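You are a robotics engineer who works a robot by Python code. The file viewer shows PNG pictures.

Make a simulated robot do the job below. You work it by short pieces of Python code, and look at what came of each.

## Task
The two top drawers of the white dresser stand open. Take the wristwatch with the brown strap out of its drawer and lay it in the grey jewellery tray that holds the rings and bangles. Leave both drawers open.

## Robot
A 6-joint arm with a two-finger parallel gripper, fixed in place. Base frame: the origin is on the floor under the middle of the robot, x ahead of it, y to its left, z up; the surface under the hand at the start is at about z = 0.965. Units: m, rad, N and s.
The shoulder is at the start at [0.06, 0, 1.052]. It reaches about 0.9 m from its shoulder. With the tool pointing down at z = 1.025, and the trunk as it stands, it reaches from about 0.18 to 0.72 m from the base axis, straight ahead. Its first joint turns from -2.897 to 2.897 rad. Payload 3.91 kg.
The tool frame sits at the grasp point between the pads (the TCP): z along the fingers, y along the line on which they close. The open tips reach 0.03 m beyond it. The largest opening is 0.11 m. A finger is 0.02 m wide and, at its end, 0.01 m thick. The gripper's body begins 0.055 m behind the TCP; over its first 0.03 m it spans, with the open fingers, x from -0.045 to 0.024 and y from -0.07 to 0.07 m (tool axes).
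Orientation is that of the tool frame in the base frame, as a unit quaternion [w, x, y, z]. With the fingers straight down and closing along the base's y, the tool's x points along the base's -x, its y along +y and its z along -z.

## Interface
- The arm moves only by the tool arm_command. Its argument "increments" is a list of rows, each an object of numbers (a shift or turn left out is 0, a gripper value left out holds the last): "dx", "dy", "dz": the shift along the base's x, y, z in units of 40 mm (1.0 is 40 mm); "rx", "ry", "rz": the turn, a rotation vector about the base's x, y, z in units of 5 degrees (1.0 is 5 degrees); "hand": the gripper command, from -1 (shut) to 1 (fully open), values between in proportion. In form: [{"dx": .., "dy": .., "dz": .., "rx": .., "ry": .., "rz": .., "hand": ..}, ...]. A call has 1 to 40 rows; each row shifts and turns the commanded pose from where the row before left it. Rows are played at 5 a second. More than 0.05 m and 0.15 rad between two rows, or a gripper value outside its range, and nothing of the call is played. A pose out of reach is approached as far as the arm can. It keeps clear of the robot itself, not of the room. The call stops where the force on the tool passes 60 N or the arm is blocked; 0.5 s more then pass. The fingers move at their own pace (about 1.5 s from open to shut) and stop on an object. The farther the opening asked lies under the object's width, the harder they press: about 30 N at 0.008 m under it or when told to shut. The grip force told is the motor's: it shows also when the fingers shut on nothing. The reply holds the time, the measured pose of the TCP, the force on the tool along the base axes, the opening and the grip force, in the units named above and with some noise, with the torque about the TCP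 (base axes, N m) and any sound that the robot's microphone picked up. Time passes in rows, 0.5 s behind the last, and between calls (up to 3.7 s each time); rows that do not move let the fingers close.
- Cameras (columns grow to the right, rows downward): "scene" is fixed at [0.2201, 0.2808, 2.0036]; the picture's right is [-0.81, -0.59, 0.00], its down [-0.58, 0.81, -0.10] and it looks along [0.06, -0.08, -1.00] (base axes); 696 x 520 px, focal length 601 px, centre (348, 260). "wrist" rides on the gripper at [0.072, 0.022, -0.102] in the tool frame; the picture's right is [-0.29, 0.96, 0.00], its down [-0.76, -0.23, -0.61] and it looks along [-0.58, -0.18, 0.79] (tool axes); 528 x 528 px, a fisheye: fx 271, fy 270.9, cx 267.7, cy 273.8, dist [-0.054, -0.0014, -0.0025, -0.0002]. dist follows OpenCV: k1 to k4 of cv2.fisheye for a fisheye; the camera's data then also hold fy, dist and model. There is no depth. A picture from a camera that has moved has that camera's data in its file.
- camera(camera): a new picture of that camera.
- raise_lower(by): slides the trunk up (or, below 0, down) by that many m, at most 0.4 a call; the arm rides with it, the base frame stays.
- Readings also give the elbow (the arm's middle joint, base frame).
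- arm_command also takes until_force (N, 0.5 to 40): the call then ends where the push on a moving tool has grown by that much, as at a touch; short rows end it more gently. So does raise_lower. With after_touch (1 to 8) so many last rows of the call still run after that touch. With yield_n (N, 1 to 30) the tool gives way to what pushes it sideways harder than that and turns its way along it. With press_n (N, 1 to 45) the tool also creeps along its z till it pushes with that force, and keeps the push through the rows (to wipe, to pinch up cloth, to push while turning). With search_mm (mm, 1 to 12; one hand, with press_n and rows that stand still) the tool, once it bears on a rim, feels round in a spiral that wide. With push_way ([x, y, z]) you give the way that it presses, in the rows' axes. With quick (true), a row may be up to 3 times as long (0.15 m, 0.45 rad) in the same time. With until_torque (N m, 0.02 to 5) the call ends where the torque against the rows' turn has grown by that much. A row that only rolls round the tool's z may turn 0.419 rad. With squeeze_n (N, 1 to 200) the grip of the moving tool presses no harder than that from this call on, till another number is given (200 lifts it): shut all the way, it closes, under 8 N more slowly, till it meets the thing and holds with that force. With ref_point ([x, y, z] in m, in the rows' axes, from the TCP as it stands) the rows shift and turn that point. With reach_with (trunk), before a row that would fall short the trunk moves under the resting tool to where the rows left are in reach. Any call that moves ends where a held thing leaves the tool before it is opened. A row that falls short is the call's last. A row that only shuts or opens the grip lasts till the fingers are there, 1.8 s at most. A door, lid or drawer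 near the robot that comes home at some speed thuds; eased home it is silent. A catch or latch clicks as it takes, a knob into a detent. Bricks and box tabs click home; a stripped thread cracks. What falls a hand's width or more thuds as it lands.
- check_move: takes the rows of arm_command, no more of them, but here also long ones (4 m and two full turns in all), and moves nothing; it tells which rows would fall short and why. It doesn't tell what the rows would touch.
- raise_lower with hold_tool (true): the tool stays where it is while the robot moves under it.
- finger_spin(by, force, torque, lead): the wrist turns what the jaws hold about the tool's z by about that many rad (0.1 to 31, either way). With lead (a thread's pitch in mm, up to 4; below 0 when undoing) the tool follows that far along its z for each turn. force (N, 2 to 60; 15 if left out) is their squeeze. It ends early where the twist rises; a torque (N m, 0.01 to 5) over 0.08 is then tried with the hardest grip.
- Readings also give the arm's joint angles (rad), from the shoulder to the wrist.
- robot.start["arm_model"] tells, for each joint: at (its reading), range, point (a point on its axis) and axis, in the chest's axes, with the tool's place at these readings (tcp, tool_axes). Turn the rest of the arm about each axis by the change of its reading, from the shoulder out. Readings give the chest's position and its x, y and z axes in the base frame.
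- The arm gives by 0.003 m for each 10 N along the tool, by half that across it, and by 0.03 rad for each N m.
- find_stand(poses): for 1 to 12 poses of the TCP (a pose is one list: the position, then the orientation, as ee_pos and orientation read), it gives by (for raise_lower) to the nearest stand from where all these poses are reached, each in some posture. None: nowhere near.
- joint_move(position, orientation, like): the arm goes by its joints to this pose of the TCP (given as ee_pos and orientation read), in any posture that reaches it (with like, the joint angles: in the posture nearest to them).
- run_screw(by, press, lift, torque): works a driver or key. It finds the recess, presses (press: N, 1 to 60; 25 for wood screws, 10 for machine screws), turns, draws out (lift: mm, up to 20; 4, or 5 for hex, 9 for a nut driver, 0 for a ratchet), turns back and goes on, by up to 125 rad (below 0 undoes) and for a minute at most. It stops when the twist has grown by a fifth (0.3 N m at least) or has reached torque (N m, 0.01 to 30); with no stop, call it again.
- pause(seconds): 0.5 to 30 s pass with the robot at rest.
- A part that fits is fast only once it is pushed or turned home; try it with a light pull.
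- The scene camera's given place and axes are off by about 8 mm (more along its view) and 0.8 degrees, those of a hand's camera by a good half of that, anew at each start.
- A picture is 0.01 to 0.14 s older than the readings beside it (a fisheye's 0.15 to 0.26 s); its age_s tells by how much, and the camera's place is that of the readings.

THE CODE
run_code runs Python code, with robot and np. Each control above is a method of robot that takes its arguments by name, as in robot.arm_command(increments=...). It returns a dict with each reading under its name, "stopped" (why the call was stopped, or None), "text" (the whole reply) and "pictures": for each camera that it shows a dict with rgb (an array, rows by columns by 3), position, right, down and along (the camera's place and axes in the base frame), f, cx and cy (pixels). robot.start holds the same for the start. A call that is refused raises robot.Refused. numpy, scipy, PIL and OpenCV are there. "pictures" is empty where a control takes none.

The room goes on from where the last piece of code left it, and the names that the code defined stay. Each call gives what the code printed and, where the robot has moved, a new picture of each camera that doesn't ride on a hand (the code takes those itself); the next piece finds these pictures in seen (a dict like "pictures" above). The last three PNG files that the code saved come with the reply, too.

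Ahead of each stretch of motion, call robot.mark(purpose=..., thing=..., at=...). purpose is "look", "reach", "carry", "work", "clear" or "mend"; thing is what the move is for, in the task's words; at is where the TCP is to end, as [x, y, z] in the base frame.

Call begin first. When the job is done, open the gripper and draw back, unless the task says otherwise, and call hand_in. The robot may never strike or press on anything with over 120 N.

Request:
begin()

```text
The code runs in /workdir/runs/start0.
t: 0.0
ee_pos: [0.1811, 0.2711, 1.264]
orientation: [-0.001, 0.001, 1.0, 0.0]
contact_force: [0.0, 0.4, -0.7]
ft_torque: [-0.02, -0.01, -0.03]
gripper_width: 0.1103
finger_force: 0.0
joint angles: [-1.145, -0.021, 0.0, 1.346, 0.0, 1.817, 1.143]
elbow: [0.0435, -0.035, 1.4132]
trunk travel left (down, up): [-0.492, 0.098]
chest position: [0.0005, 0.0011, 1.0517]
chest axes: [[1.0, 0.0004, 0.0001], [-0.0004, 1.0, -0.0008], [-0.0001, 0.0008, 1.0]]
at 0 s; pictures: scene
```

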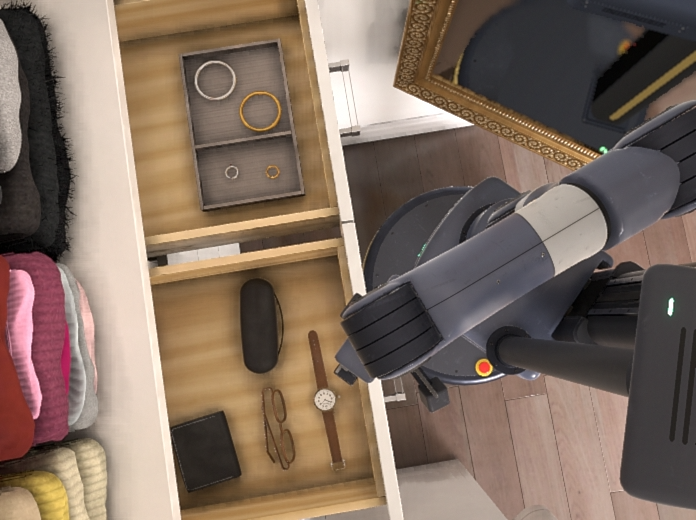

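```python
from PIL import Image
import cv2
s=robot.start
for k,v in s.items():
    if k!='pictures': print(k,v)
p=s['pictures']['scene']
print({k:v for k,v in p.items() if k!='rgb'})
w=robot.camera(camera='wrist')
pw=w['pictures']['wrist']
print({k:v for k,v in pw.items() if k!='rgb'})
Image.fromarray(pw['rgb']).resize((1056,1056),Image.LANCZOS).save('w0.png')
Image.fromarray(p['rgb']).resize((1392,1040),Image.LANCZOS).save('s0.png')
Image.fromarray(p['rgb']).crop((250,300,410,500)).resize((960,1200),Image.LANCZOS).save('s0c.png')
```

```text
stopped None
text t: 0.0
ee_pos: [0.1811, 0.2711, 1.264]
orientation: [-0.001, 0.001, 1.0, 0.0]
contact_force: [0.0, 0.4, -0.7]
ft_torque: [-0.02, -0.01, -0.03]
gripper_width: 0.1103
finger_force: 0.0
joint angles: [-1.145, -0.021, 0.0, 1.346, 0.0, 1.817, 1.143]
elbow: [0.0435, -0.035, 1.4132]
trunk travel left (down, up): [-0.492, 0.098]
chest position: [0.0005, 0.0011, 1.0517]
chest axes: [[1.0, 0.0004, 0.0001], [-0.0004, 1.0, -0.0008], [-0.0001, 0.0008, 1.0]]
t 0.0
ee_pos [0.1811, 0.2711, 1.264]
orientation [-0.001, 0.001, 1.0, 0.0]
contact_force [0.0, 0.4, -0.7]
ft_torque [-0.02, -0.01, -0.03]
gripper_width 0.1103
finger_force 0.0
joint angles [-1.145, -0.021, 0.0, 1.346, 0.0, 1.817, 1.143]
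elbow [0.0435, -0.035, 1.4132]
trunk travel left (down, up) [-0.492, 0.098]
chest position [0.0005, 0.0011, 1.0517]
chest axes [[1.0, 0.0004, 0.0001], [-0.0004, 1.0, -0.0008], [-0.0001, 0.0008, 1.0]]
arm_model {'at': [-1.14441, -0.02042, 0.0, 1.34495, 0.0, 1.81706, 1.14389], 'range': [[-2.86234, 2.86234], [-1.46608, 2.05949], [0.0, 0.0], [0.03491, 2.6529], [-2.86234, 2.86234], [-2.00713, 2.00713], [-3.00197, 3.00197]], 'point': [[0.0601, -0.0007, -0.1655], [0.0601, -0.0009, 0.0002], [0.0592, -0.003, 0.1093], [0.0447, -0.0352, 0.3634], [0.0908, 0.0664, 0.3606], [0.1825, 0.2681, 0.4165], [0.1825, 0.2681, 0.3465]], 'axis': [[-0.0001, 0.0008, -1.0], [-0.9105, 0.4136, 0.0004], [0.0, 0.0, 0.0], [-0.9105, 0.4136, 0.0004], [0.4011, 0.8828, 0.2445], [-0.9105, 0.4136, 0.0004], [-0.0001, 0.0008, -1.0]], 'slides': [False, False, False, False, False, False, False], 'tcp': [0.1825, 0.2682, 0.2115], 'tool_axes': [[-1.0, -0.0004, 0.0001], [-0.0004, 1.0, 0.0008], [-0.0001, 0.0008, -1.0]]}
{'position': array([0.2201, 0.2808, 2.0036]), 'right': array([-0.811 , -0.5851,  0.    ]), 'down': array([-0.5823,  0.8071, -0.0972]), 'along': array([ 0.0569, -0.0789, -0.9953]), 'f': 601.4, 'cx': 348.0, 'cy': 260.0, 'age_s': 0.044}
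{'position': array([0.1108, 0.2914, 1.3653]), 'right': array([2.902e-01, 9.570e-01, 3.000e-04]), 'down': array([ 0.7597, -0.2305,  0.608 ]), 'along': array([ 0.5819, -0.1762, -0.7939]), 'f': 271.0, 'cx': 267.7, 'cy': 273.8, 'fy': 270.9, 'dist': array([-0.054 , -0.0014, -0.0025, -0.0002]), 'model': 'fisheye', 'age_s': 0.249}
at 0 s; pictures: w0.png, s0.png, s0c.png
```

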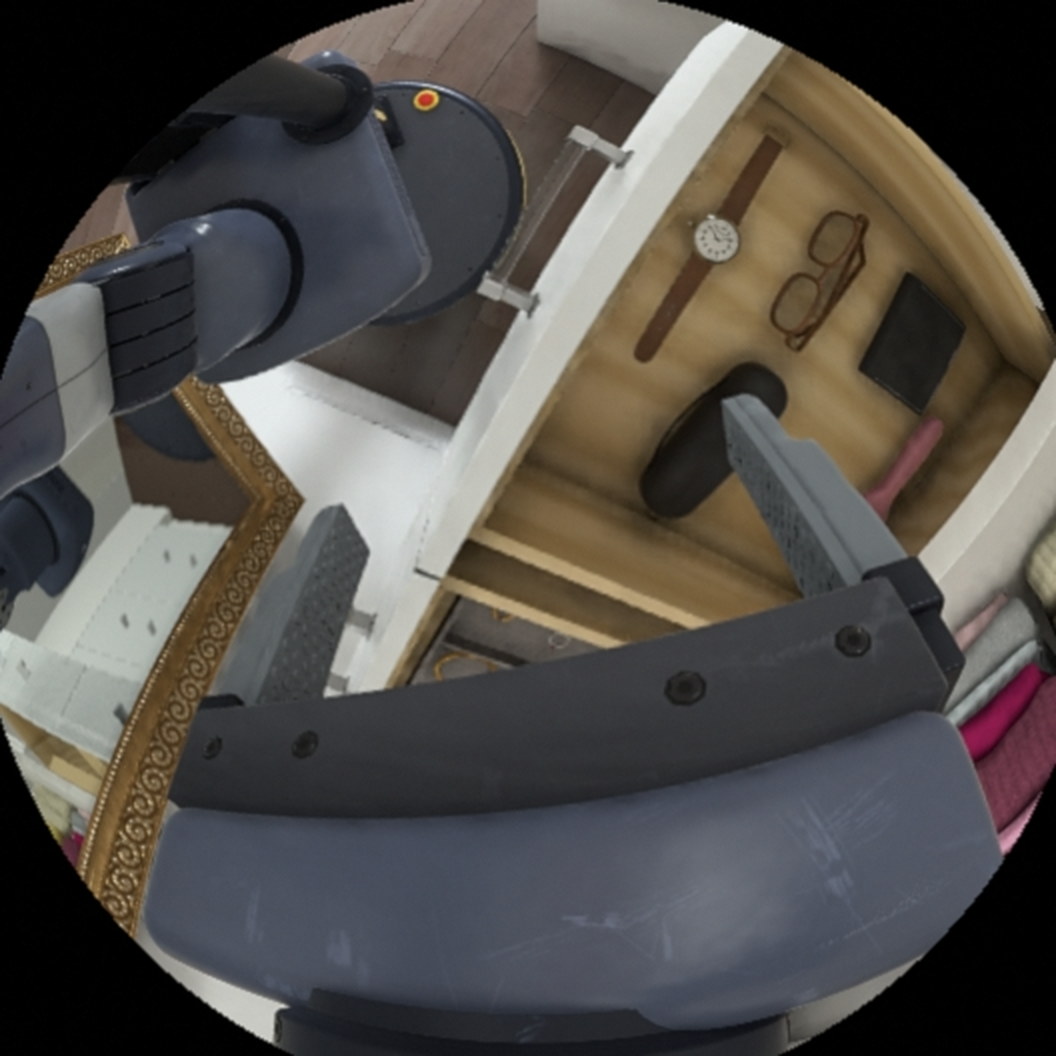

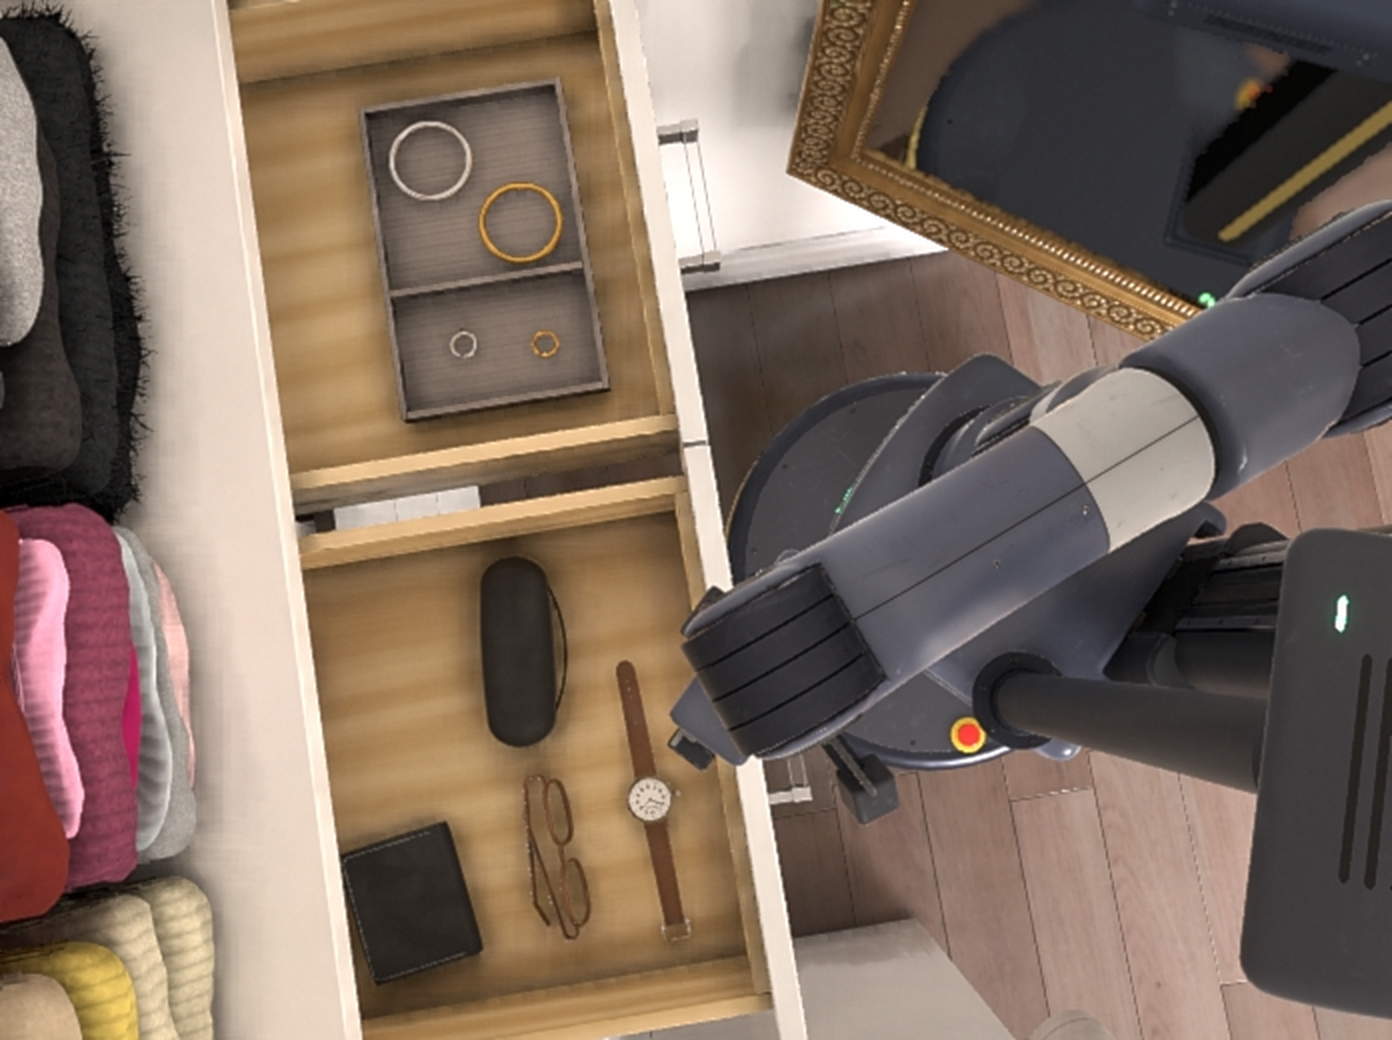

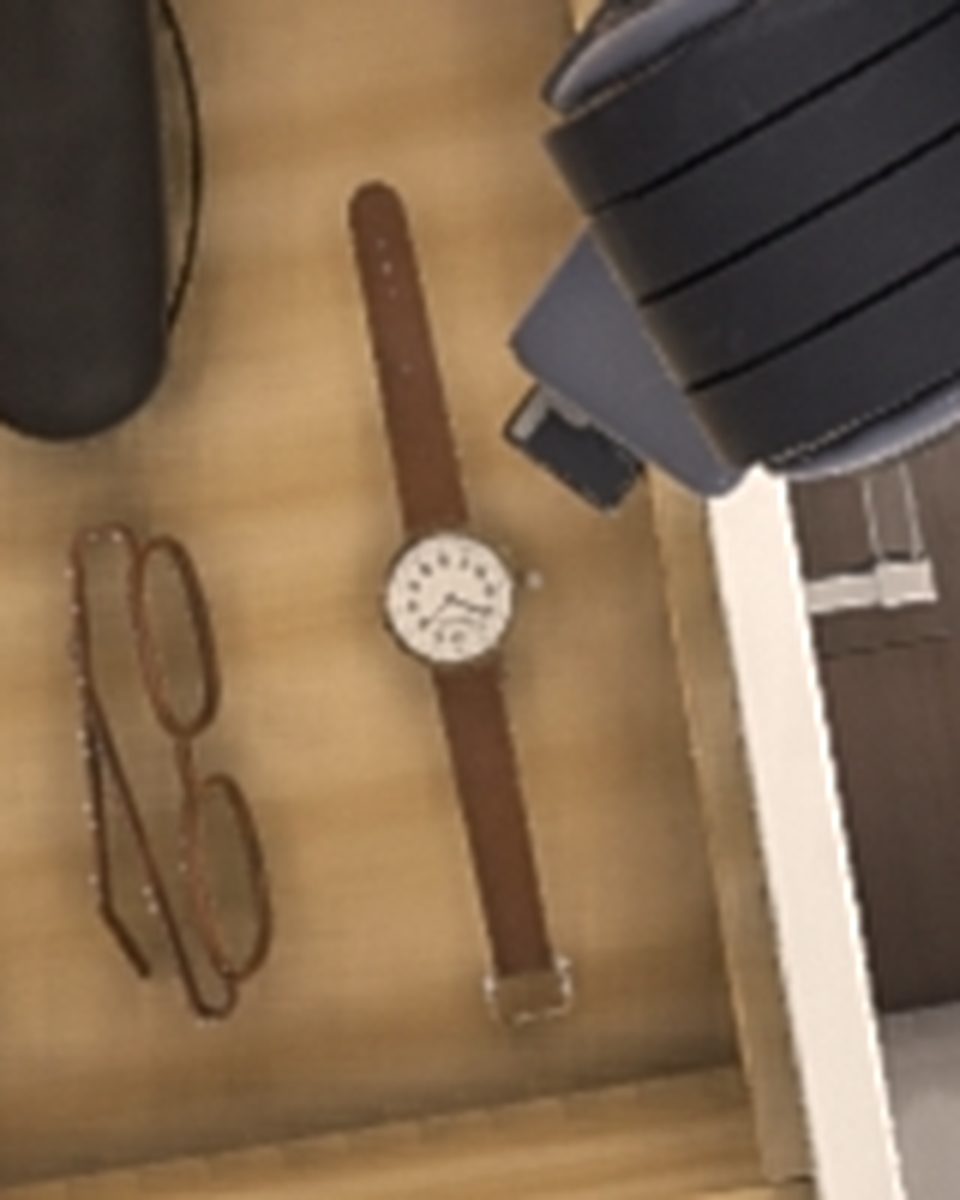

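```python
def ray(p,u,v):
    if p.get('model')=='fisheye':
        K=np.array([[p['f'],0,p['cx']],[0,p['fy'],p['cy']],[0,0,1]])
        x,y=cv2.fisheye.undistortPoints(np.array([[[u,v]]],float),K,np.array(p['dist'],float).reshape(4,1))[0,0]
    else:
        x,y=(u-p['cx'])/p['f'],(v-p['cy'])/p['f']
    d=x*np.array(p['right'])+y*np.array(p['down'])+np.array(p['along'])
    return np.array(p['position']),d/np.linalg.norm(d)
def onz(p,u,v,z):
    o,d=ray(p,u,v); return o+d*(z-o[2])/d[2]
def tri(*rs):
    A=np.zeros((3,3));b=np.zeros(3)
    for o,d in rs:
        M=np.eye(3)-np.outer(d,d);A+=M;b+=M@o
    X=np.linalg.solve(A,b)
    return X,[float(np.linalg.norm(np.cross(X-o,d))) for o,d in rs]
def proj(p,X):
    d=np.array(X)-p['position']; c=np.array([d@p['right'],d@p['down'],d@p['along']])
    if p.get('model')=='fisheye':
        r=np.hypot(c[0],c[1]);th=np.arctan2(r,c[2]);k=p['dist']
        td=th*(1+k[0]*th**2+k[1]*th**4+k[2]*th**6+k[3]*th**8)
        return np.array([p['cx']+p['f']*td*c[0]/r,p['cy']+p['fy']*td*c[1]/r])
    return np.array([p['cx']+p['f']*c[0]/c[2],p['cy']+p['f']*c[1]/c[2]])
np.set_printoptions(precision=4,suppress=True)
P0=p;W0=pw
def crop(p,box,k,name):
    Image.fromarray(p['rgb']).crop(box).resize(((box[2]-box[0])*k,(box[3]-box[1])*k),Image.BICUBIC).save(name)
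pairs={'dial':((250+449/6,300+597/6),(716/2,239/2)),
'tip':((250+374/6,300+183/6),(641/2,361/2)),
'buckle strap end':((250+527/6,300+972/6),(773/2,140/2)),
'wallet c1':((446/2,823/2),(861/2,370/2)),
'wallet c2':((482/2,950/2),(908/2,273/2)),
'front gap out':((708/2,443/2),(416/2,570/2)),
'front gap in':((681/2,445/2),(443/2,577/2)),
}
for k,(a,b) in pairs.items():
    print(k,*tri(ray(P0,a[0]-.5,a[1]-.5),ray(W0,b[0]-.5,b[1]-.5)))
crop(P0,(160,20,330,230),6,'tray.png')
crop(W0,(280,20,500,280),5,'w0c.png')
```

```text
dial [0.1711 0.4184 0.9436] [0.0019856322005692697, 0.001985632200569187]
tip [0.2598 0.3343 0.9454] [0.0007217350057134273, 0.0007217350057134471]
buckle strap end [0.0903 0.4882 0.9517] [0.003098497515977048, 0.0030984975159770484]
wallet c1 [0.3006 0.5334 0.9615] [0.0017872597526494686, 0.0017872597526496796]
wallet c2 [0.2125 0.5991 0.9615] [0.0020000385741952816, 0.002000038574195251]
front gap out [0.2989 0.1549 1.1017] [0.0015478912123187446, 0.0015478912123186932]
front gap in [0.3152 0.1667 1.0941] [0.0020570363647304146, 0.002057036364730375]
at 0 s; pictures: tray.png, w0c.png
```

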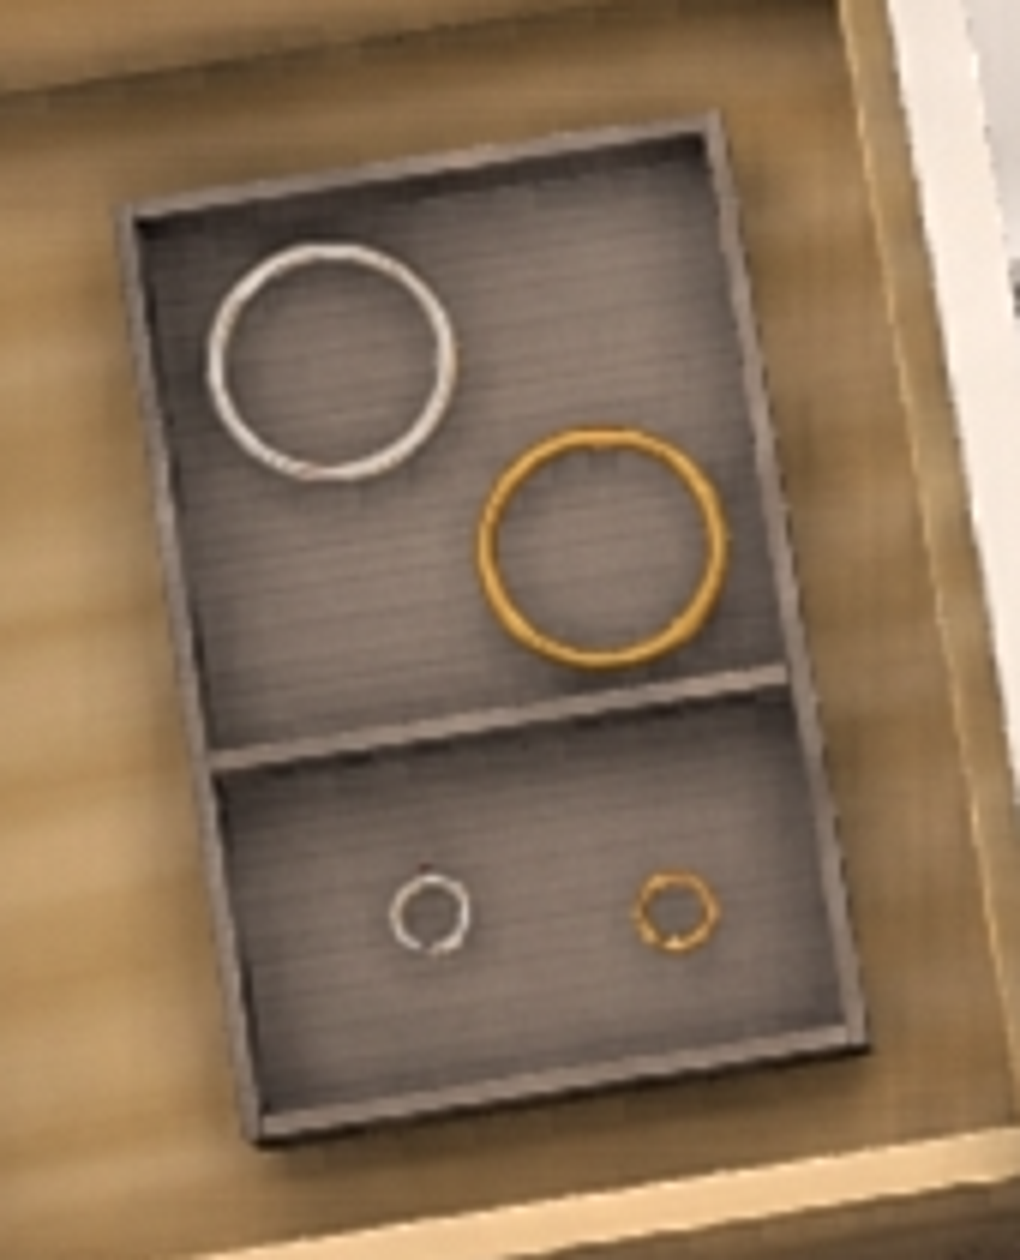

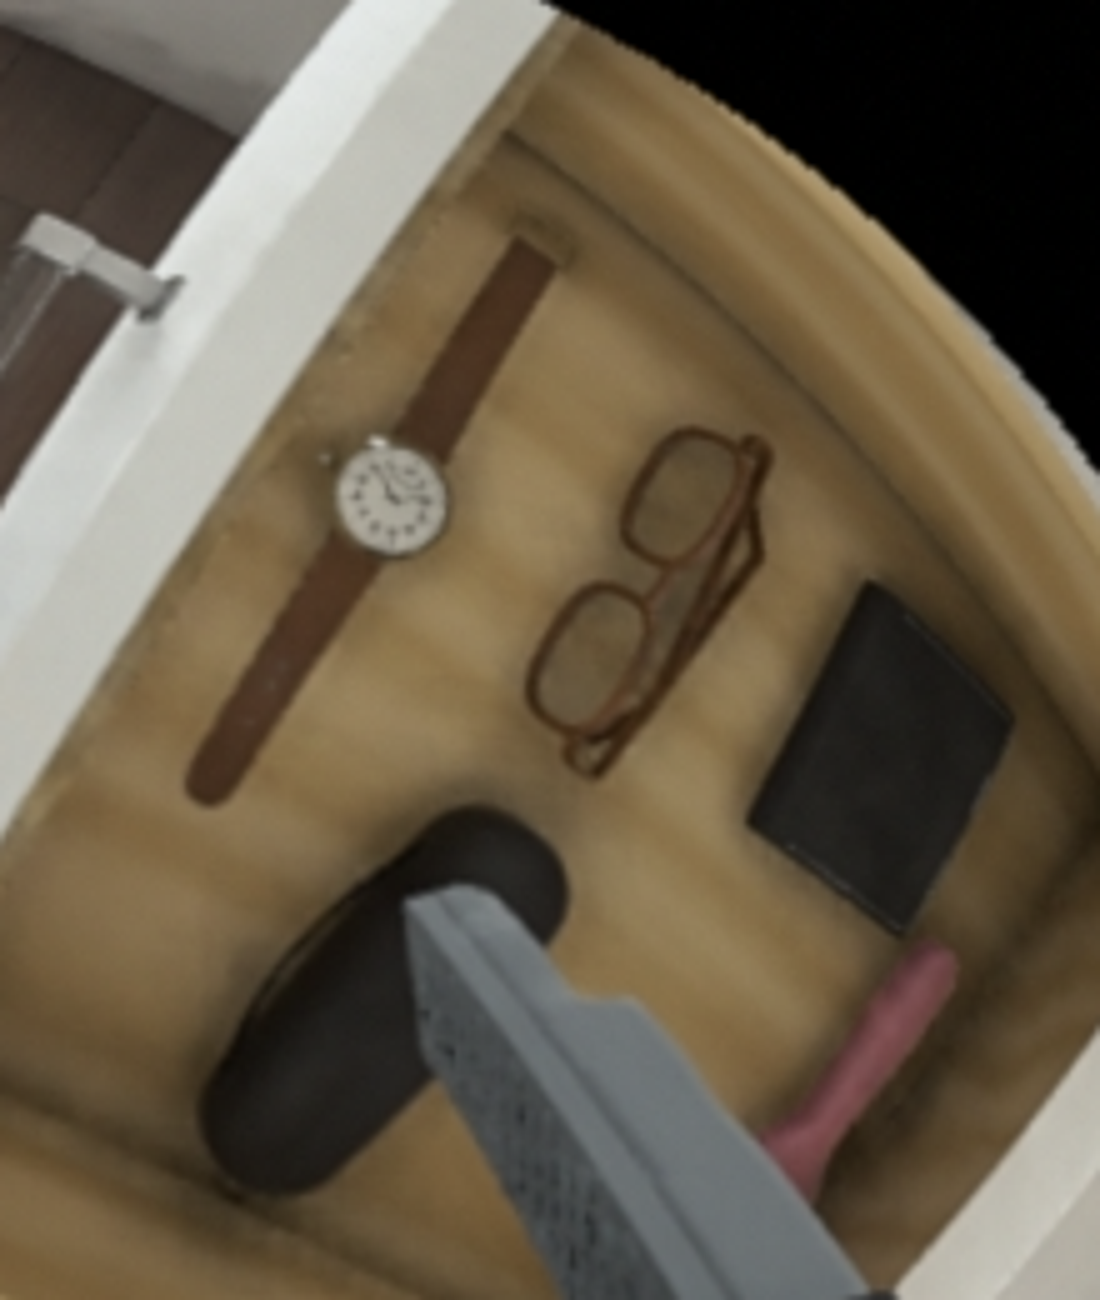

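```python
def S(u,v,z): return onz(P0,u/2-.5,v/2-.5,z)
zf=0.965
a=S(612,0,1.10);b=S(778,1038,1.10)
print(a,b)
eu=(a-b);eu/=np.linalg.norm(eu); ev=np.array([-eu[1],eu[0],0]) 
print(eu,ev,np.degrees(np.arctan2(eu[1],eu[0])))
def UV(X): return np.array([X@eu,X@ev,X[2]])
for n,(u,v,z) in {'dial':(2*(250+449/6),2*(300+597/6),zf+.01),'tip':(2*(250+374/6),2*(300+183/6),zf),'buckle':(2*(250+532/6),2*(300+1020/6),zf),
'crown':(2*(250+540/6),2*(300+580/6),zf+.005),'caseL':(2*(250+378/6),2*(300+610/6),zf+.01),
'front in top':(612,0,1.10),'front in top2':(778,1038,1.10),'front out':(708,443,1.1),
'floor corner FL':(2*(250+735/6),2*(300+1065/6),zf),'floor corner FR':(674,510,zf),
'box top corner FL':(2*(250+765/6),2*(300+1178/6),1.07),
'glasses':(590,900,zf+.01),'glasses2':(573,820,zf+.01),'case':(567,650,zf+.02),
'dresser top edge':(228,0,1.14),'dresser top edge2':(360,1038,1.14),
'tray1':(2*(160+115/6),2*(20+205/6),zf+.025),'tray2':(2*(160+720/6),2*(20+112/6),zf+.025),'tray3':(2*(160+866/6),2*(20+1040/6),zf+.025),'tray4':(2*(160+250/6),2*(20+1138/6),zf+.025),
'div1':(2*(160+212/6),2*(20+762/6),zf+.025),'div2':(2*(160+785/6),2*(20+675/6),zf+.025),
'silver':(2*(160+333/6),2*(20+361/6),zf+.005),'gold':(2*(160+602/6),2*(20+547/6),zf+.005),
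'r1':(2*(160+431/6),2*(20+914/6),zf+.005),'r2':(2*(160+676/6),2*(20+912/6),zf+.005),
'drawer2 floor corner':(597,32,zf)}.items():
    X=S(u,v,z);print(n,X,UV(X))
print(UV(np.array(s['ee_pos'])))
```

```text
[ 0.5675 -0.0862  1.1   ] [0.004 0.48  1.1  ]
[ 0.7054 -0.7088  0.    ] [0.7088 0.7054 0.    ] -45.138962235804236
dial [0.1738 0.4129 0.975 ] [-0.17    0.4144  0.975 ]
tip [0.2592 0.3326 0.965 ] [-0.0529  0.4184  0.965 ]
buckle [0.0862 0.4946 0.965 ] [-0.2898  0.41    0.965 ]
crown [0.1556 0.3947 0.97  ] [-0.17    0.3887  0.97  ]
caseL [0.1879 0.4274 0.975 ] [-0.1704  0.4346  0.975 ]
front in top [ 0.5675 -0.0862  1.1   ] [0.4614 0.3414 1.1   ]
front in top2 [0.004 0.48  1.1  ] [-0.3374  0.3414  1.1   ]
front out [0.2998 0.156  1.1   ] [0.1009 0.3226 1.1   ]
floor corner FL [0.033  0.4713 0.965 ] [-0.3107  0.3559  0.965 ]
floor corner FR [0.3013 0.2024 0.965 ] [0.0691 0.3563 0.965 ]
box top corner FL [0.0299 0.47   1.07  ] [-0.312   0.3527  1.07  ]
glasses [0.1655 0.5089 0.975 ] [-0.2439  0.4763  0.975 ]
glasses2 [0.2158 0.4645 0.975 ] [-0.177   0.4806  0.975 ]
case [0.3033 0.3526 0.985 ] [-0.036   0.4637  0.985 ]
dresser top edge [0.7867 0.0993 1.14  ] [0.4845 0.6276 1.14  ]
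dresser top edge2 [0.2483 0.6405 1.14  ] [-0.2789  0.6278  1.14  ]
tray1 [0.7312 0.0795 0.99  ] [0.4594 0.5743 0.99  ]
tray2 [ 0.6047 -0.0467  0.99  ] [0.4596 0.3957 0.99  ]
tray3 [0.407 0.151 0.99 ] [0.18  0.395 0.99 ]
tray4 [0.5324 0.2764 0.99  ] [0.1796 0.5724 0.99  ]
div1 [0.6074 0.1955 0.99  ] [0.2899 0.5685 0.99  ]
div2 [0.489  0.0784 0.99  ] [0.2894 0.402  0.99  ]
silver [0.6596 0.0759 0.97  ] [0.4115 0.5211 0.97  ]
gold [0.5611 0.0748 0.97  ] [0.3427 0.4505 0.97  ]
r1 [0.5357 0.1926 0.97  ] [0.2414 0.5156 0.97  ]
r2 [0.4781 0.1503 0.97  ] [0.2307 0.4449 0.97  ]
drawer2 floor corner [ 0.6124 -0.1086  0.965 ] [0.509  0.3575 0.965 ]
[-0.0644  0.3196  1.264 ]
at 0 s; pictures: none, as the robot has not moved
```

```python
from scipy.spatial.transform import Rotation as Rot
def Rq(q): return Rot.from_quat([q[1],q[2],q[3],q[0]]).as_matrix()
def qR(R):
    q=Rot.from_matrix(R).as_quat(); return [q[3],q[0],q[1],q[2]]
R0=Rq(w['orientation']);t0=np.array(w['ee_pos'])
CT=dict(W0);CT['position']=R0.T@(W0['position']-t0)
for k in('right','down','along'):CT[k]=R0.T@W0[k]
print({k:v for k,v in CT.items() if k!='rgb'})
def onax(p,u,v,ax,val):
    o,d=ray(p,u,v); return o+d*(val-o[ax])/d[ax]
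for n,(u,v) in {'plate R low':(888,578),'plate R up':(948,690),'plate L low':(197,710),'plate L up':(168,800),'blue R low':(945,715),'blue R up':(1000,850),'blue L low':(165,815),'blue L up':(145,940),'carr R':(915,558),'carr R2':(942,600),'carr R3':(964,660)}.items():
    print(n,[onax(CT,u/2-.5,v/2-.5,0,x) for x in (0.024,0.02,0.012)])
for n,(u,v,y) in {'R tip in near':(722,402,.055),'R tip in far':(728,462,.055),'L tip near':(343,505,-.055),'L tip far':(369,550,-.055)}.items():
    print(n,onax(CT,u/2-.5,v/2-.5,1,y))
crop(P0,(320,270,470,430),7,'g.png')
crop(W0,(190,190,380,360),6,'w0d.png')
crop(P0,(290,180,380,280),10,'s0d.png')
```

```text
Traceback (most recent call last):
  File "code4", line 6, in <module>
    R0=Rq(w['orientation']);t0=np.array(w['ee_pos'])
          ~^^^^^^^^^^^^^^^
KeyError: 'orientation'
at 0 s; pictures: none, as the robot has not moved
```

```python
R0=Rq(s['orientation']);t0=np.array(s['ee_pos'])
CT=dict(W0);CT['position']=R0.T@(W0['position']-t0)
for k in('right','down','along'):CT[k]=R0.T@W0[k]
print({k:v for k,v in CT.items() if k!='rgb'})
def onax(p,u,v,ax,val):
    o,d=ray(p,u,v); return o+d*(val-o[ax])/d[ax]
for n,(u,v) in {'plate R low':(888,578),'plate R up':(948,690),'plate L low':(197,710),'plate L up':(168,800),'blue R low':(945,715),'blue R up':(1000,850),'blue L low':(165,815),'blue L up':(145,940),'carr R':(915,558),'carr R2':(942,600),'carr R3':(964,660)}.items():
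    print(n,[onax(CT,u/2-.5,v/2-.5,0,x) for x in (0.024,0.02,0.012)])
for n,(u,v,y) in {'R tip in near':(722,402,.055),'R tip in far':(728,462,.055),'L tip near':(343,505,-.055),'L tip far':(369,550,-.055)}.items():
    print(n,onax(CT,u/2-.5,v/2-.5,1,y))
crop(P0,(320,270,470,430),7,'g.png')
crop(W0,(190,190,380,360),6,'w0d.png')
crop(P0,(290,180,380,280),10,'s0d.png')
```

```text
{'position': array([ 0.0705,  0.0202, -0.1012]), 'right': array([-0.2883,  0.9576, -0.0009]), 'down': array([-0.7589, -0.229 , -0.6095]), 'along': array([-0.5838, -0.175 ,  0.7927]), 'f': 271.0, 'cx': 267.7, 'cy': 273.8, 'fy': 270.9, 'dist': array([-0.054 , -0.0014, -0.0025, -0.0002]), 'model': 'fisheye', 'age_s': 0.249}
plate R low [array([ 0.024 ,  0.0506, -0.0605]), array([ 0.02  ,  0.0532, -0.057 ]), array([ 0.012 ,  0.0584, -0.05  ])]
plate R up [array([ 0.024 ,  0.0501, -0.0782]), array([ 0.02  ,  0.0526, -0.0762]), array([ 0.012 ,  0.0578, -0.0722])]
plate L low [array([ 0.024 , -0.0531, -0.06  ]), array([ 0.02  , -0.0594, -0.0565]), array([ 0.012 , -0.072 , -0.0494])]
plate L up [array([ 0.024 , -0.0517, -0.0783]), array([ 0.02  , -0.0579, -0.0763]), array([ 0.012 , -0.0702, -0.0724])]
blue R low [array([ 0.024 ,  0.0483, -0.0808]), array([ 0.02  ,  0.0507, -0.079 ]), array([ 0.012 ,  0.0556, -0.0755])]
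blue R up [array([ 0.024 ,  0.0489, -0.0977]), array([ 0.02  ,  0.0514, -0.0974]), array([ 0.012 ,  0.0563, -0.0968])]
blue L low [array([ 0.024 , -0.0512, -0.081 ]), array([ 0.02  , -0.0573, -0.0793]), array([ 0.012 , -0.0696, -0.0759])]
blue L up [array([ 0.024 , -0.0485, -0.1032]), array([ 0.02  , -0.0544, -0.1034]), array([ 0.012 , -0.0662, -0.1038])]
carr R [array([ 0.024 ,  0.0561, -0.0587]), array([ 0.02  ,  0.0592, -0.055 ]), array([ 0.012 ,  0.0654, -0.0477])]
carr R2 [array([ 0.024 ,  0.0559, -0.0665]), array([ 0.02  ,  0.0589, -0.0635]), array([ 0.012 ,  0.0651, -0.0576])]
carr R3 [array([ 0.024 ,  0.054 , -0.0755]), array([ 0.02  ,  0.0569, -0.0733]), array([ 0.012 ,  0.0627, -0.0689])]
R tip in near [0.0044 0.055  0.0359]
R tip in far [-0.0171  0.055   0.0383]
L tip near [ 0.0107 -0.055   0.0218]
L tip far [-0.0062 -0.055   0.022 ]
at 0 s; pictures: g.png, w0d.png, s0d.png
```

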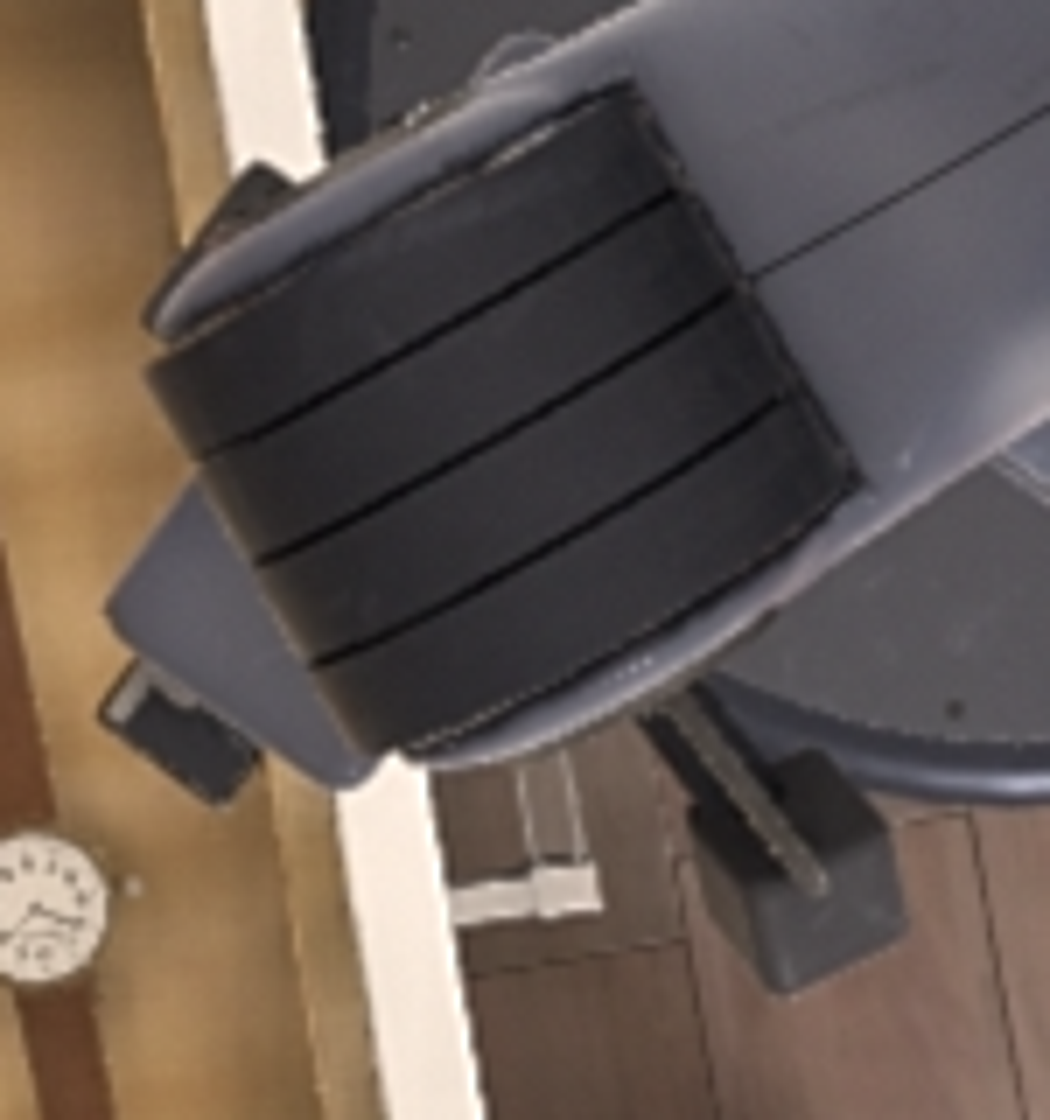

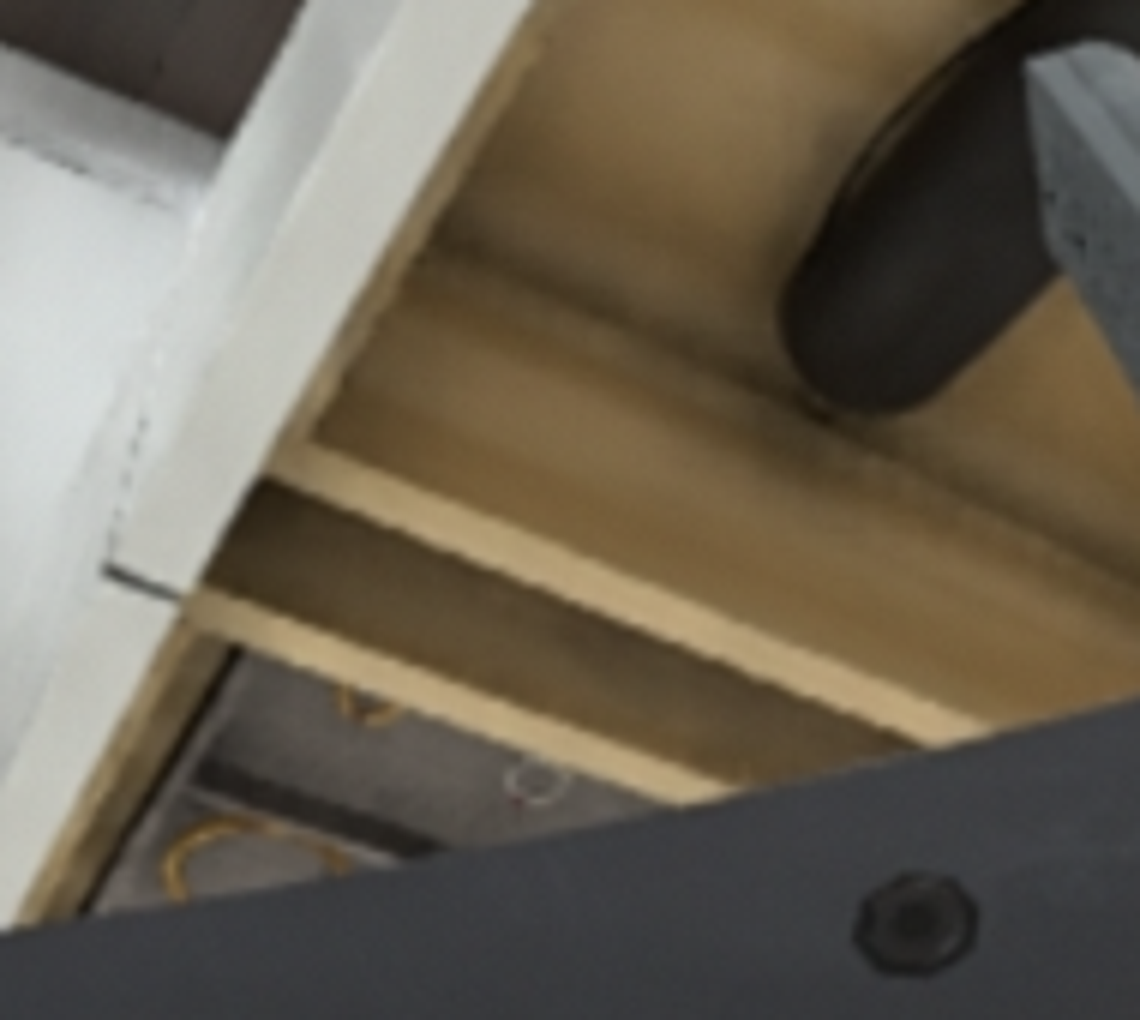

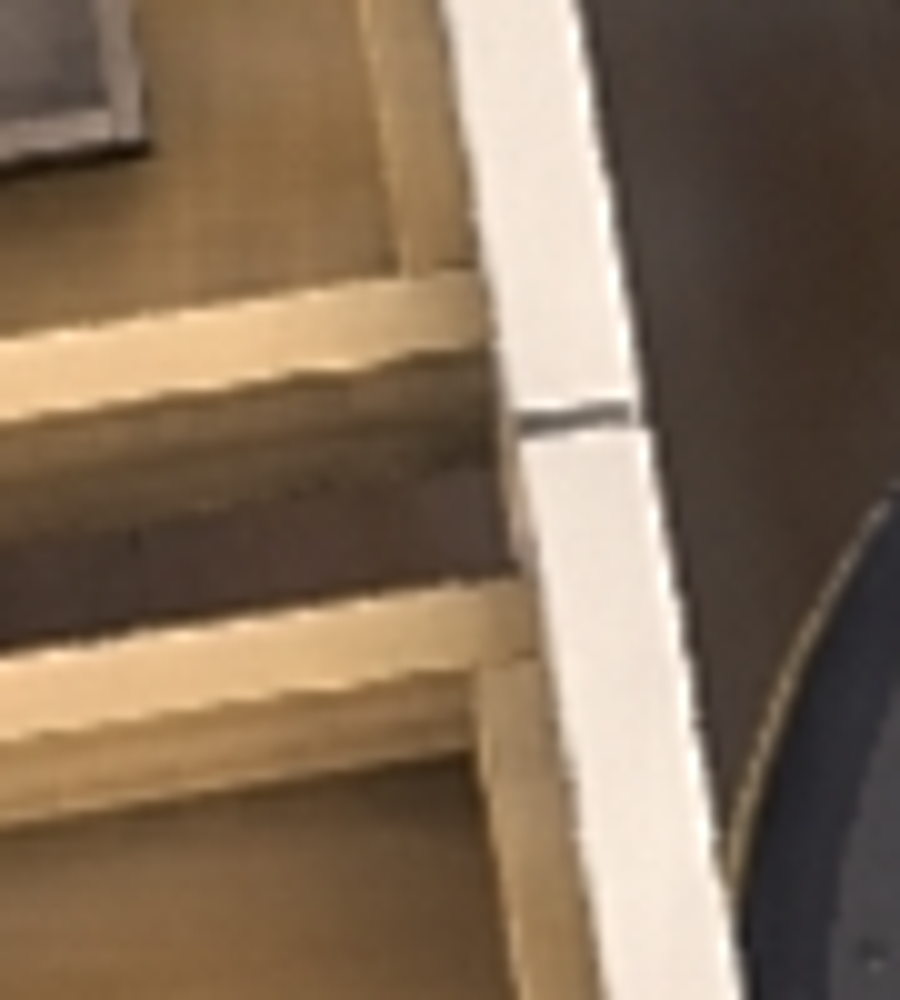

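```python
def G(u,v,z): return R0.T@(onz(P0,320+u/7-.5,270+v/7-.5,z)-t0)
for n,(u,v,h) in {'carr a':(97,712,.07),'carr b':(222,808,.07),'blue a':(103,610,.10),'blue b':(345,792,.10),'blue mid':(200,700,.10),'cam a':(770,995,.115),'cam b':(908,930,.115),'cam c':(690,810,.115),'cam d':(825,750,.115),'back a':(258,160,.1),'back b':(143,320,.1)}.items(): print(n,G(u,v,1.264+h))
crop(W0,(60,230,220,430),6,'fl.png')
crop(W0,(330,180,510,400),6,'fr.png')
```

```text
carr a [-0.0182  0.0656 -0.07  ]
carr b [ 0.0064  0.0662 -0.07  ]
blue a [-0.0273  0.0504 -0.1001]
blue b [ 0.0179  0.0509 -0.1   ]
blue mid [-0.0076  0.0526 -0.1   ]
cam a [ 0.0837  0.0373 -0.1148]
cam b [ 0.0946  0.0179 -0.1148]
cam c [ 0.059   0.0225 -0.1149]
cam d [ 0.07    0.0038 -0.1149]
back a [-0.048  -0.0181 -0.1001]
back b [-0.0479  0.0117 -0.1001]
at 0 s; pictures: fl.png, fr.png
```

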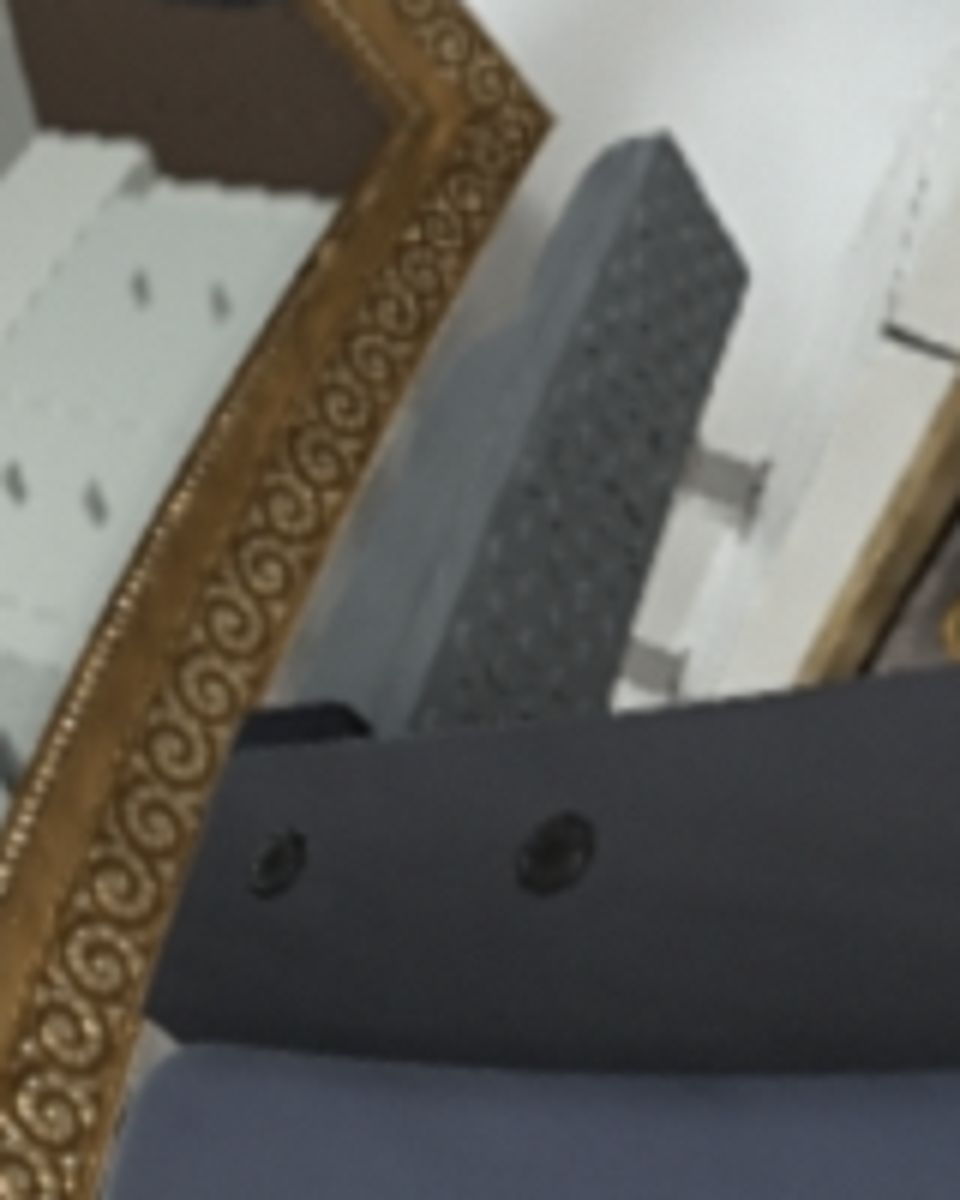

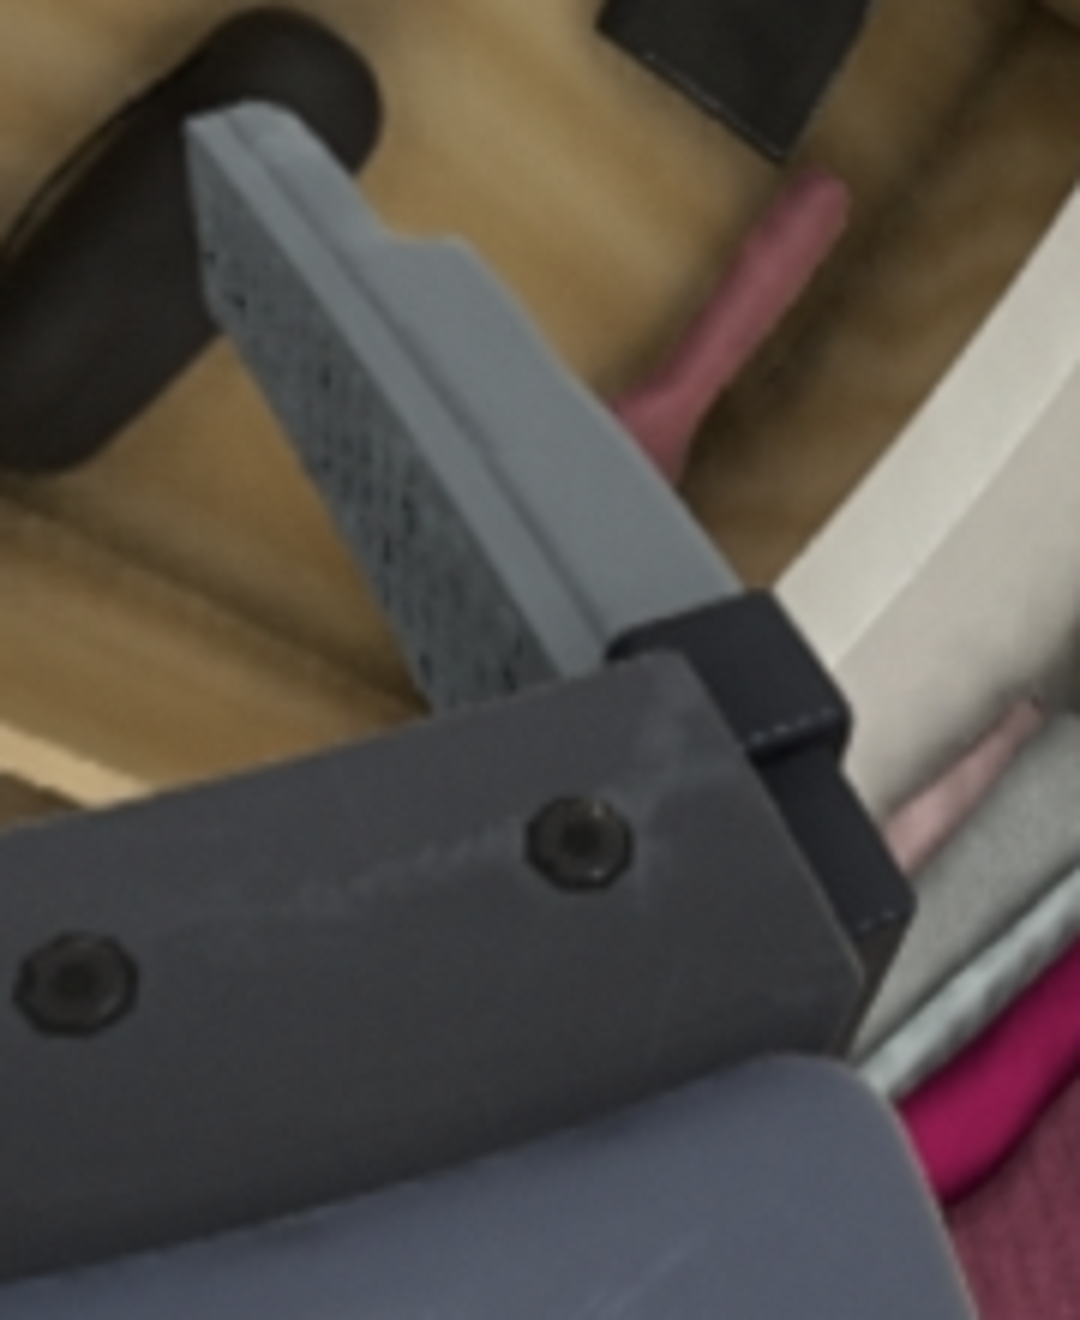

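```python
from scipy.optimize import least_squares
def adj(c,x):
    c=dict(c);R=Rot.from_rotvec(x[3:6]).as_matrix()
    c['position']=c['position']+x[:3]
    for k in('right','down','along'):c[k]=R@c[k]
    return c
def wcam(ct,R,t,rgb=None):
    c=dict(ct);c['position']=t+R@ct['position']
    for k in('right','down','along'):c[k]=R@ct[k]
    if rgb is not None:c['rgb']=rgb
    return c
tipobs=[((.01,.0551,.03),(330+187/6,180+122/6)),((-.01,.0551,.03),(330+207/6,180+298/6)),((.01,-.0551,.03),(60+666/6,230+130/6)),((-.01,-.0551,.03),(60+750/6,230+275/6))]
scr=[(330+580/6,180+843/6),(330+76/6,180+984/6),(60+556/6,230+853/6),(60+278/6,230+862/6)]
def toolres(c,e):
    r=[proj(c,X)-(np.array(uv)-.5) for X,uv in tipobs]
    for y,uv in zip((e[1],e[2],-e[2],-e[1]),scr): r.append(proj(c,(e[0],y,e[3]))-(np.array(uv)-.5))
    return np.concatenate(r+[[(e[0]-.024)/.002*.5]])/.5
def f(x):
    return np.concatenate([toolres(adj(CT,x),x[6:10]),x[:3]/.004,x[3:6]/.008])
o=least_squares(f,np.r_[np.zeros(6),.024,.044,.024,-.068]);print(o.x,o.fun)
C1=adj(CT,o.x);print(C1['position'])
W0c=wcam(C1,R0,t0)
for k,(a,b) in pairs.items():
    X,e=tri(ray(P0,a[0]-.5,a[1]-.5),ray(W0c,b[0]-.5,b[1]-.5));print(k,UV(X),e, UV(onz(W0c,b[0]-.5,b[1]-.5,.97)))
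def XYZ(u,v,z): return eu*u+ev*v+np.array([0,0,z])
def rows_path(pts,rots=None,hands=None):
    out=[]
    for i in range(1,len(pts)):
        d=(pts[i]-pts[i-1])/.04; r={'dx':float(d[0]),'dy':float(d[1]),'dz':float(d[2])}
        if rots is not None:
            rv=np.degrees(Rot.from_matrix(rots[i]@rots[i-1].T).as_rotvec())/5
            r.update(rx=float(rv[0]),ry=float(rv[1]),rz=float(rv[2]))
        if hands is not None: r['hand']=float(hands[i])
        out.append(r)
    return out
def ease(n): 
    t=np.linspace(0,1,n+1);return t*t*(3-2*t)
def slerp(Ra,Rb,ts):
    rv=Rot.from_matrix(Rb@Ra.T).as_rotvec();return [Rot.from_rotvec(rv*t).as_matrix()@Ra for t in ts]
def hv(wd): return wd/.055-1
Rg=np.column_stack([-eu,ev,[0,0,-1]])
ts=ease(10);p1=XYZ(-.172,.420,1.15)
pc=np.array([p1[0],p1[1],1.25])
pts=[(1-t)**2*t0+2*t*(1-t)*pc+t*t*p1 for t in ts]
rows=rows_path(pts,slerp(R0,Rg,ts),[1+(hv(.068)-1)*t for t in ts])
print(robot.check_move(increments=rows+[{'dz':-4}])['text'])
```

```text
[ 0.0013  0.0024  0.004  -0.0016 -0.009   0.0011  0.0228  0.0454  0.0249
 -0.0627] [-1.025  -1.972   0.6604  3.0144 -0.3927 -1.9004  1.1275  0.9206 -0.2236
 -0.3284  0.0313 -0.1173  0.1101  0.2351 -0.2212  0.389  -0.5823  0.3246
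  0.5999  0.9974 -0.1971 -1.1209  0.1427]
[ 0.0718  0.0226 -0.0972]
dial [-0.1746  0.4158  0.9544] [0.001997423030169734, 0.0019974230301696306] [-0.1748  0.4109  0.97  ]
tip [-0.0546  0.4203  0.9514] [0.0018765860718068686, 0.0018765860718069698] [-0.0595  0.4152  0.97  ]
buckle strap end [-0.2799  0.4087  0.9579] [0.0019033600387105521, 0.0019033600387104881] [-0.2771  0.4042  0.97  ]
wallet c1 [-0.1656  0.5884  0.9658] [0.0018338051362182326, 0.0018338051362184495] [-0.167   0.5854  0.97  ]
wallet c2 [-0.2734  0.5727  0.9649] [0.0013674282394689887, 0.0013674282394690223] [-0.2729  0.5688  0.97  ]
front gap out [0.1013 0.3224 1.098 ] [0.00011938795086031323, 0.0001193879508602239] [0.2142 0.3404 0.97  ]
front gap in [0.1043 0.3424 1.0909] [0.0006156029673731797, 0.0006156029673731977] [0.2098 0.3672 0.97  ]
every row is in reach
at 0 s; pictures: scene
```

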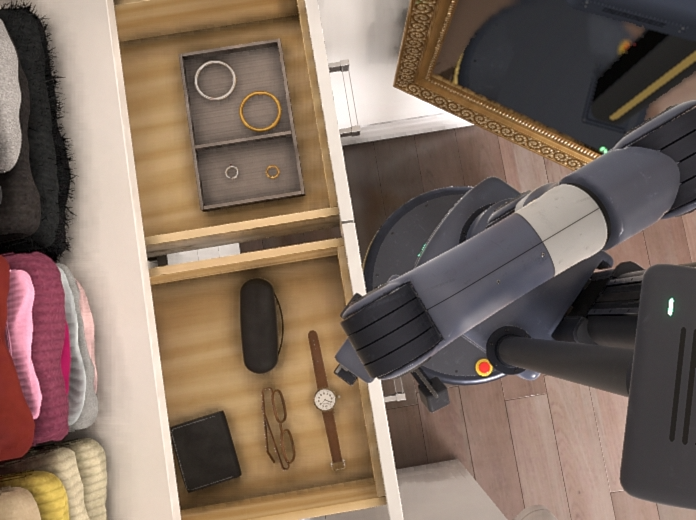

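```python
ts=ease(10);p1=XYZ(-.173,.420,1.12)
pc=np.array([p1[0],p1[1],1.25])
pts=[(1-t)**2*t0+2*t*(1-t)*pc+t*t*p1 for t in ts]
rows=rows_path(pts,slerp(R0,Rg,ts),[1+(hv(.068)-1)*t for t in ts])
robot.mark(purpose='reach',thing='wristwatch with the brown strap',at=[float(x) for x in XYZ(-.173,.418,.997)])
r1=robot.arm_command(increments=rows);print(r1['text'])
W1=robot.camera(camera='wrist')['pictures']['wrist']
R1=Rq(r1['orientation']);t1=np.array(r1['ee_pos']);print(UV(t1))
crop(W1,(0,0,528,528),2,'w1.png')
```

```text
t: 3.1
ee_pos: [0.1773, 0.4158, 1.1197]
orientation: [0.001, 0.382, 0.924, -0.002]
contact_force: [0.3, 0.4, -0.3]
ft_torque: [-0.01, -0.02, -0.01]
gripper_width: 0.069
finger_force: 0.0
joint angles: [-1.295, 0.37, 0.0, 1.342, -0.002, 1.433, 2.079]
elbow: [0.0889, 0.1008, 1.3998]
joints allow a turn about the tool's z of: [0.873, -5.061]
trunk travel left (down, up): [-0.492, 0.098]
chest position: [0.0006, 0.0015, 1.0517]
chest axes: [[1.0, 0.0, 0.0], [0.0, 1.0, -0.0013], [0.0, 0.0013, 1.0]]
[-0.1697  0.419   1.1197]
at 3 s; pictures: scene, w1.png
```

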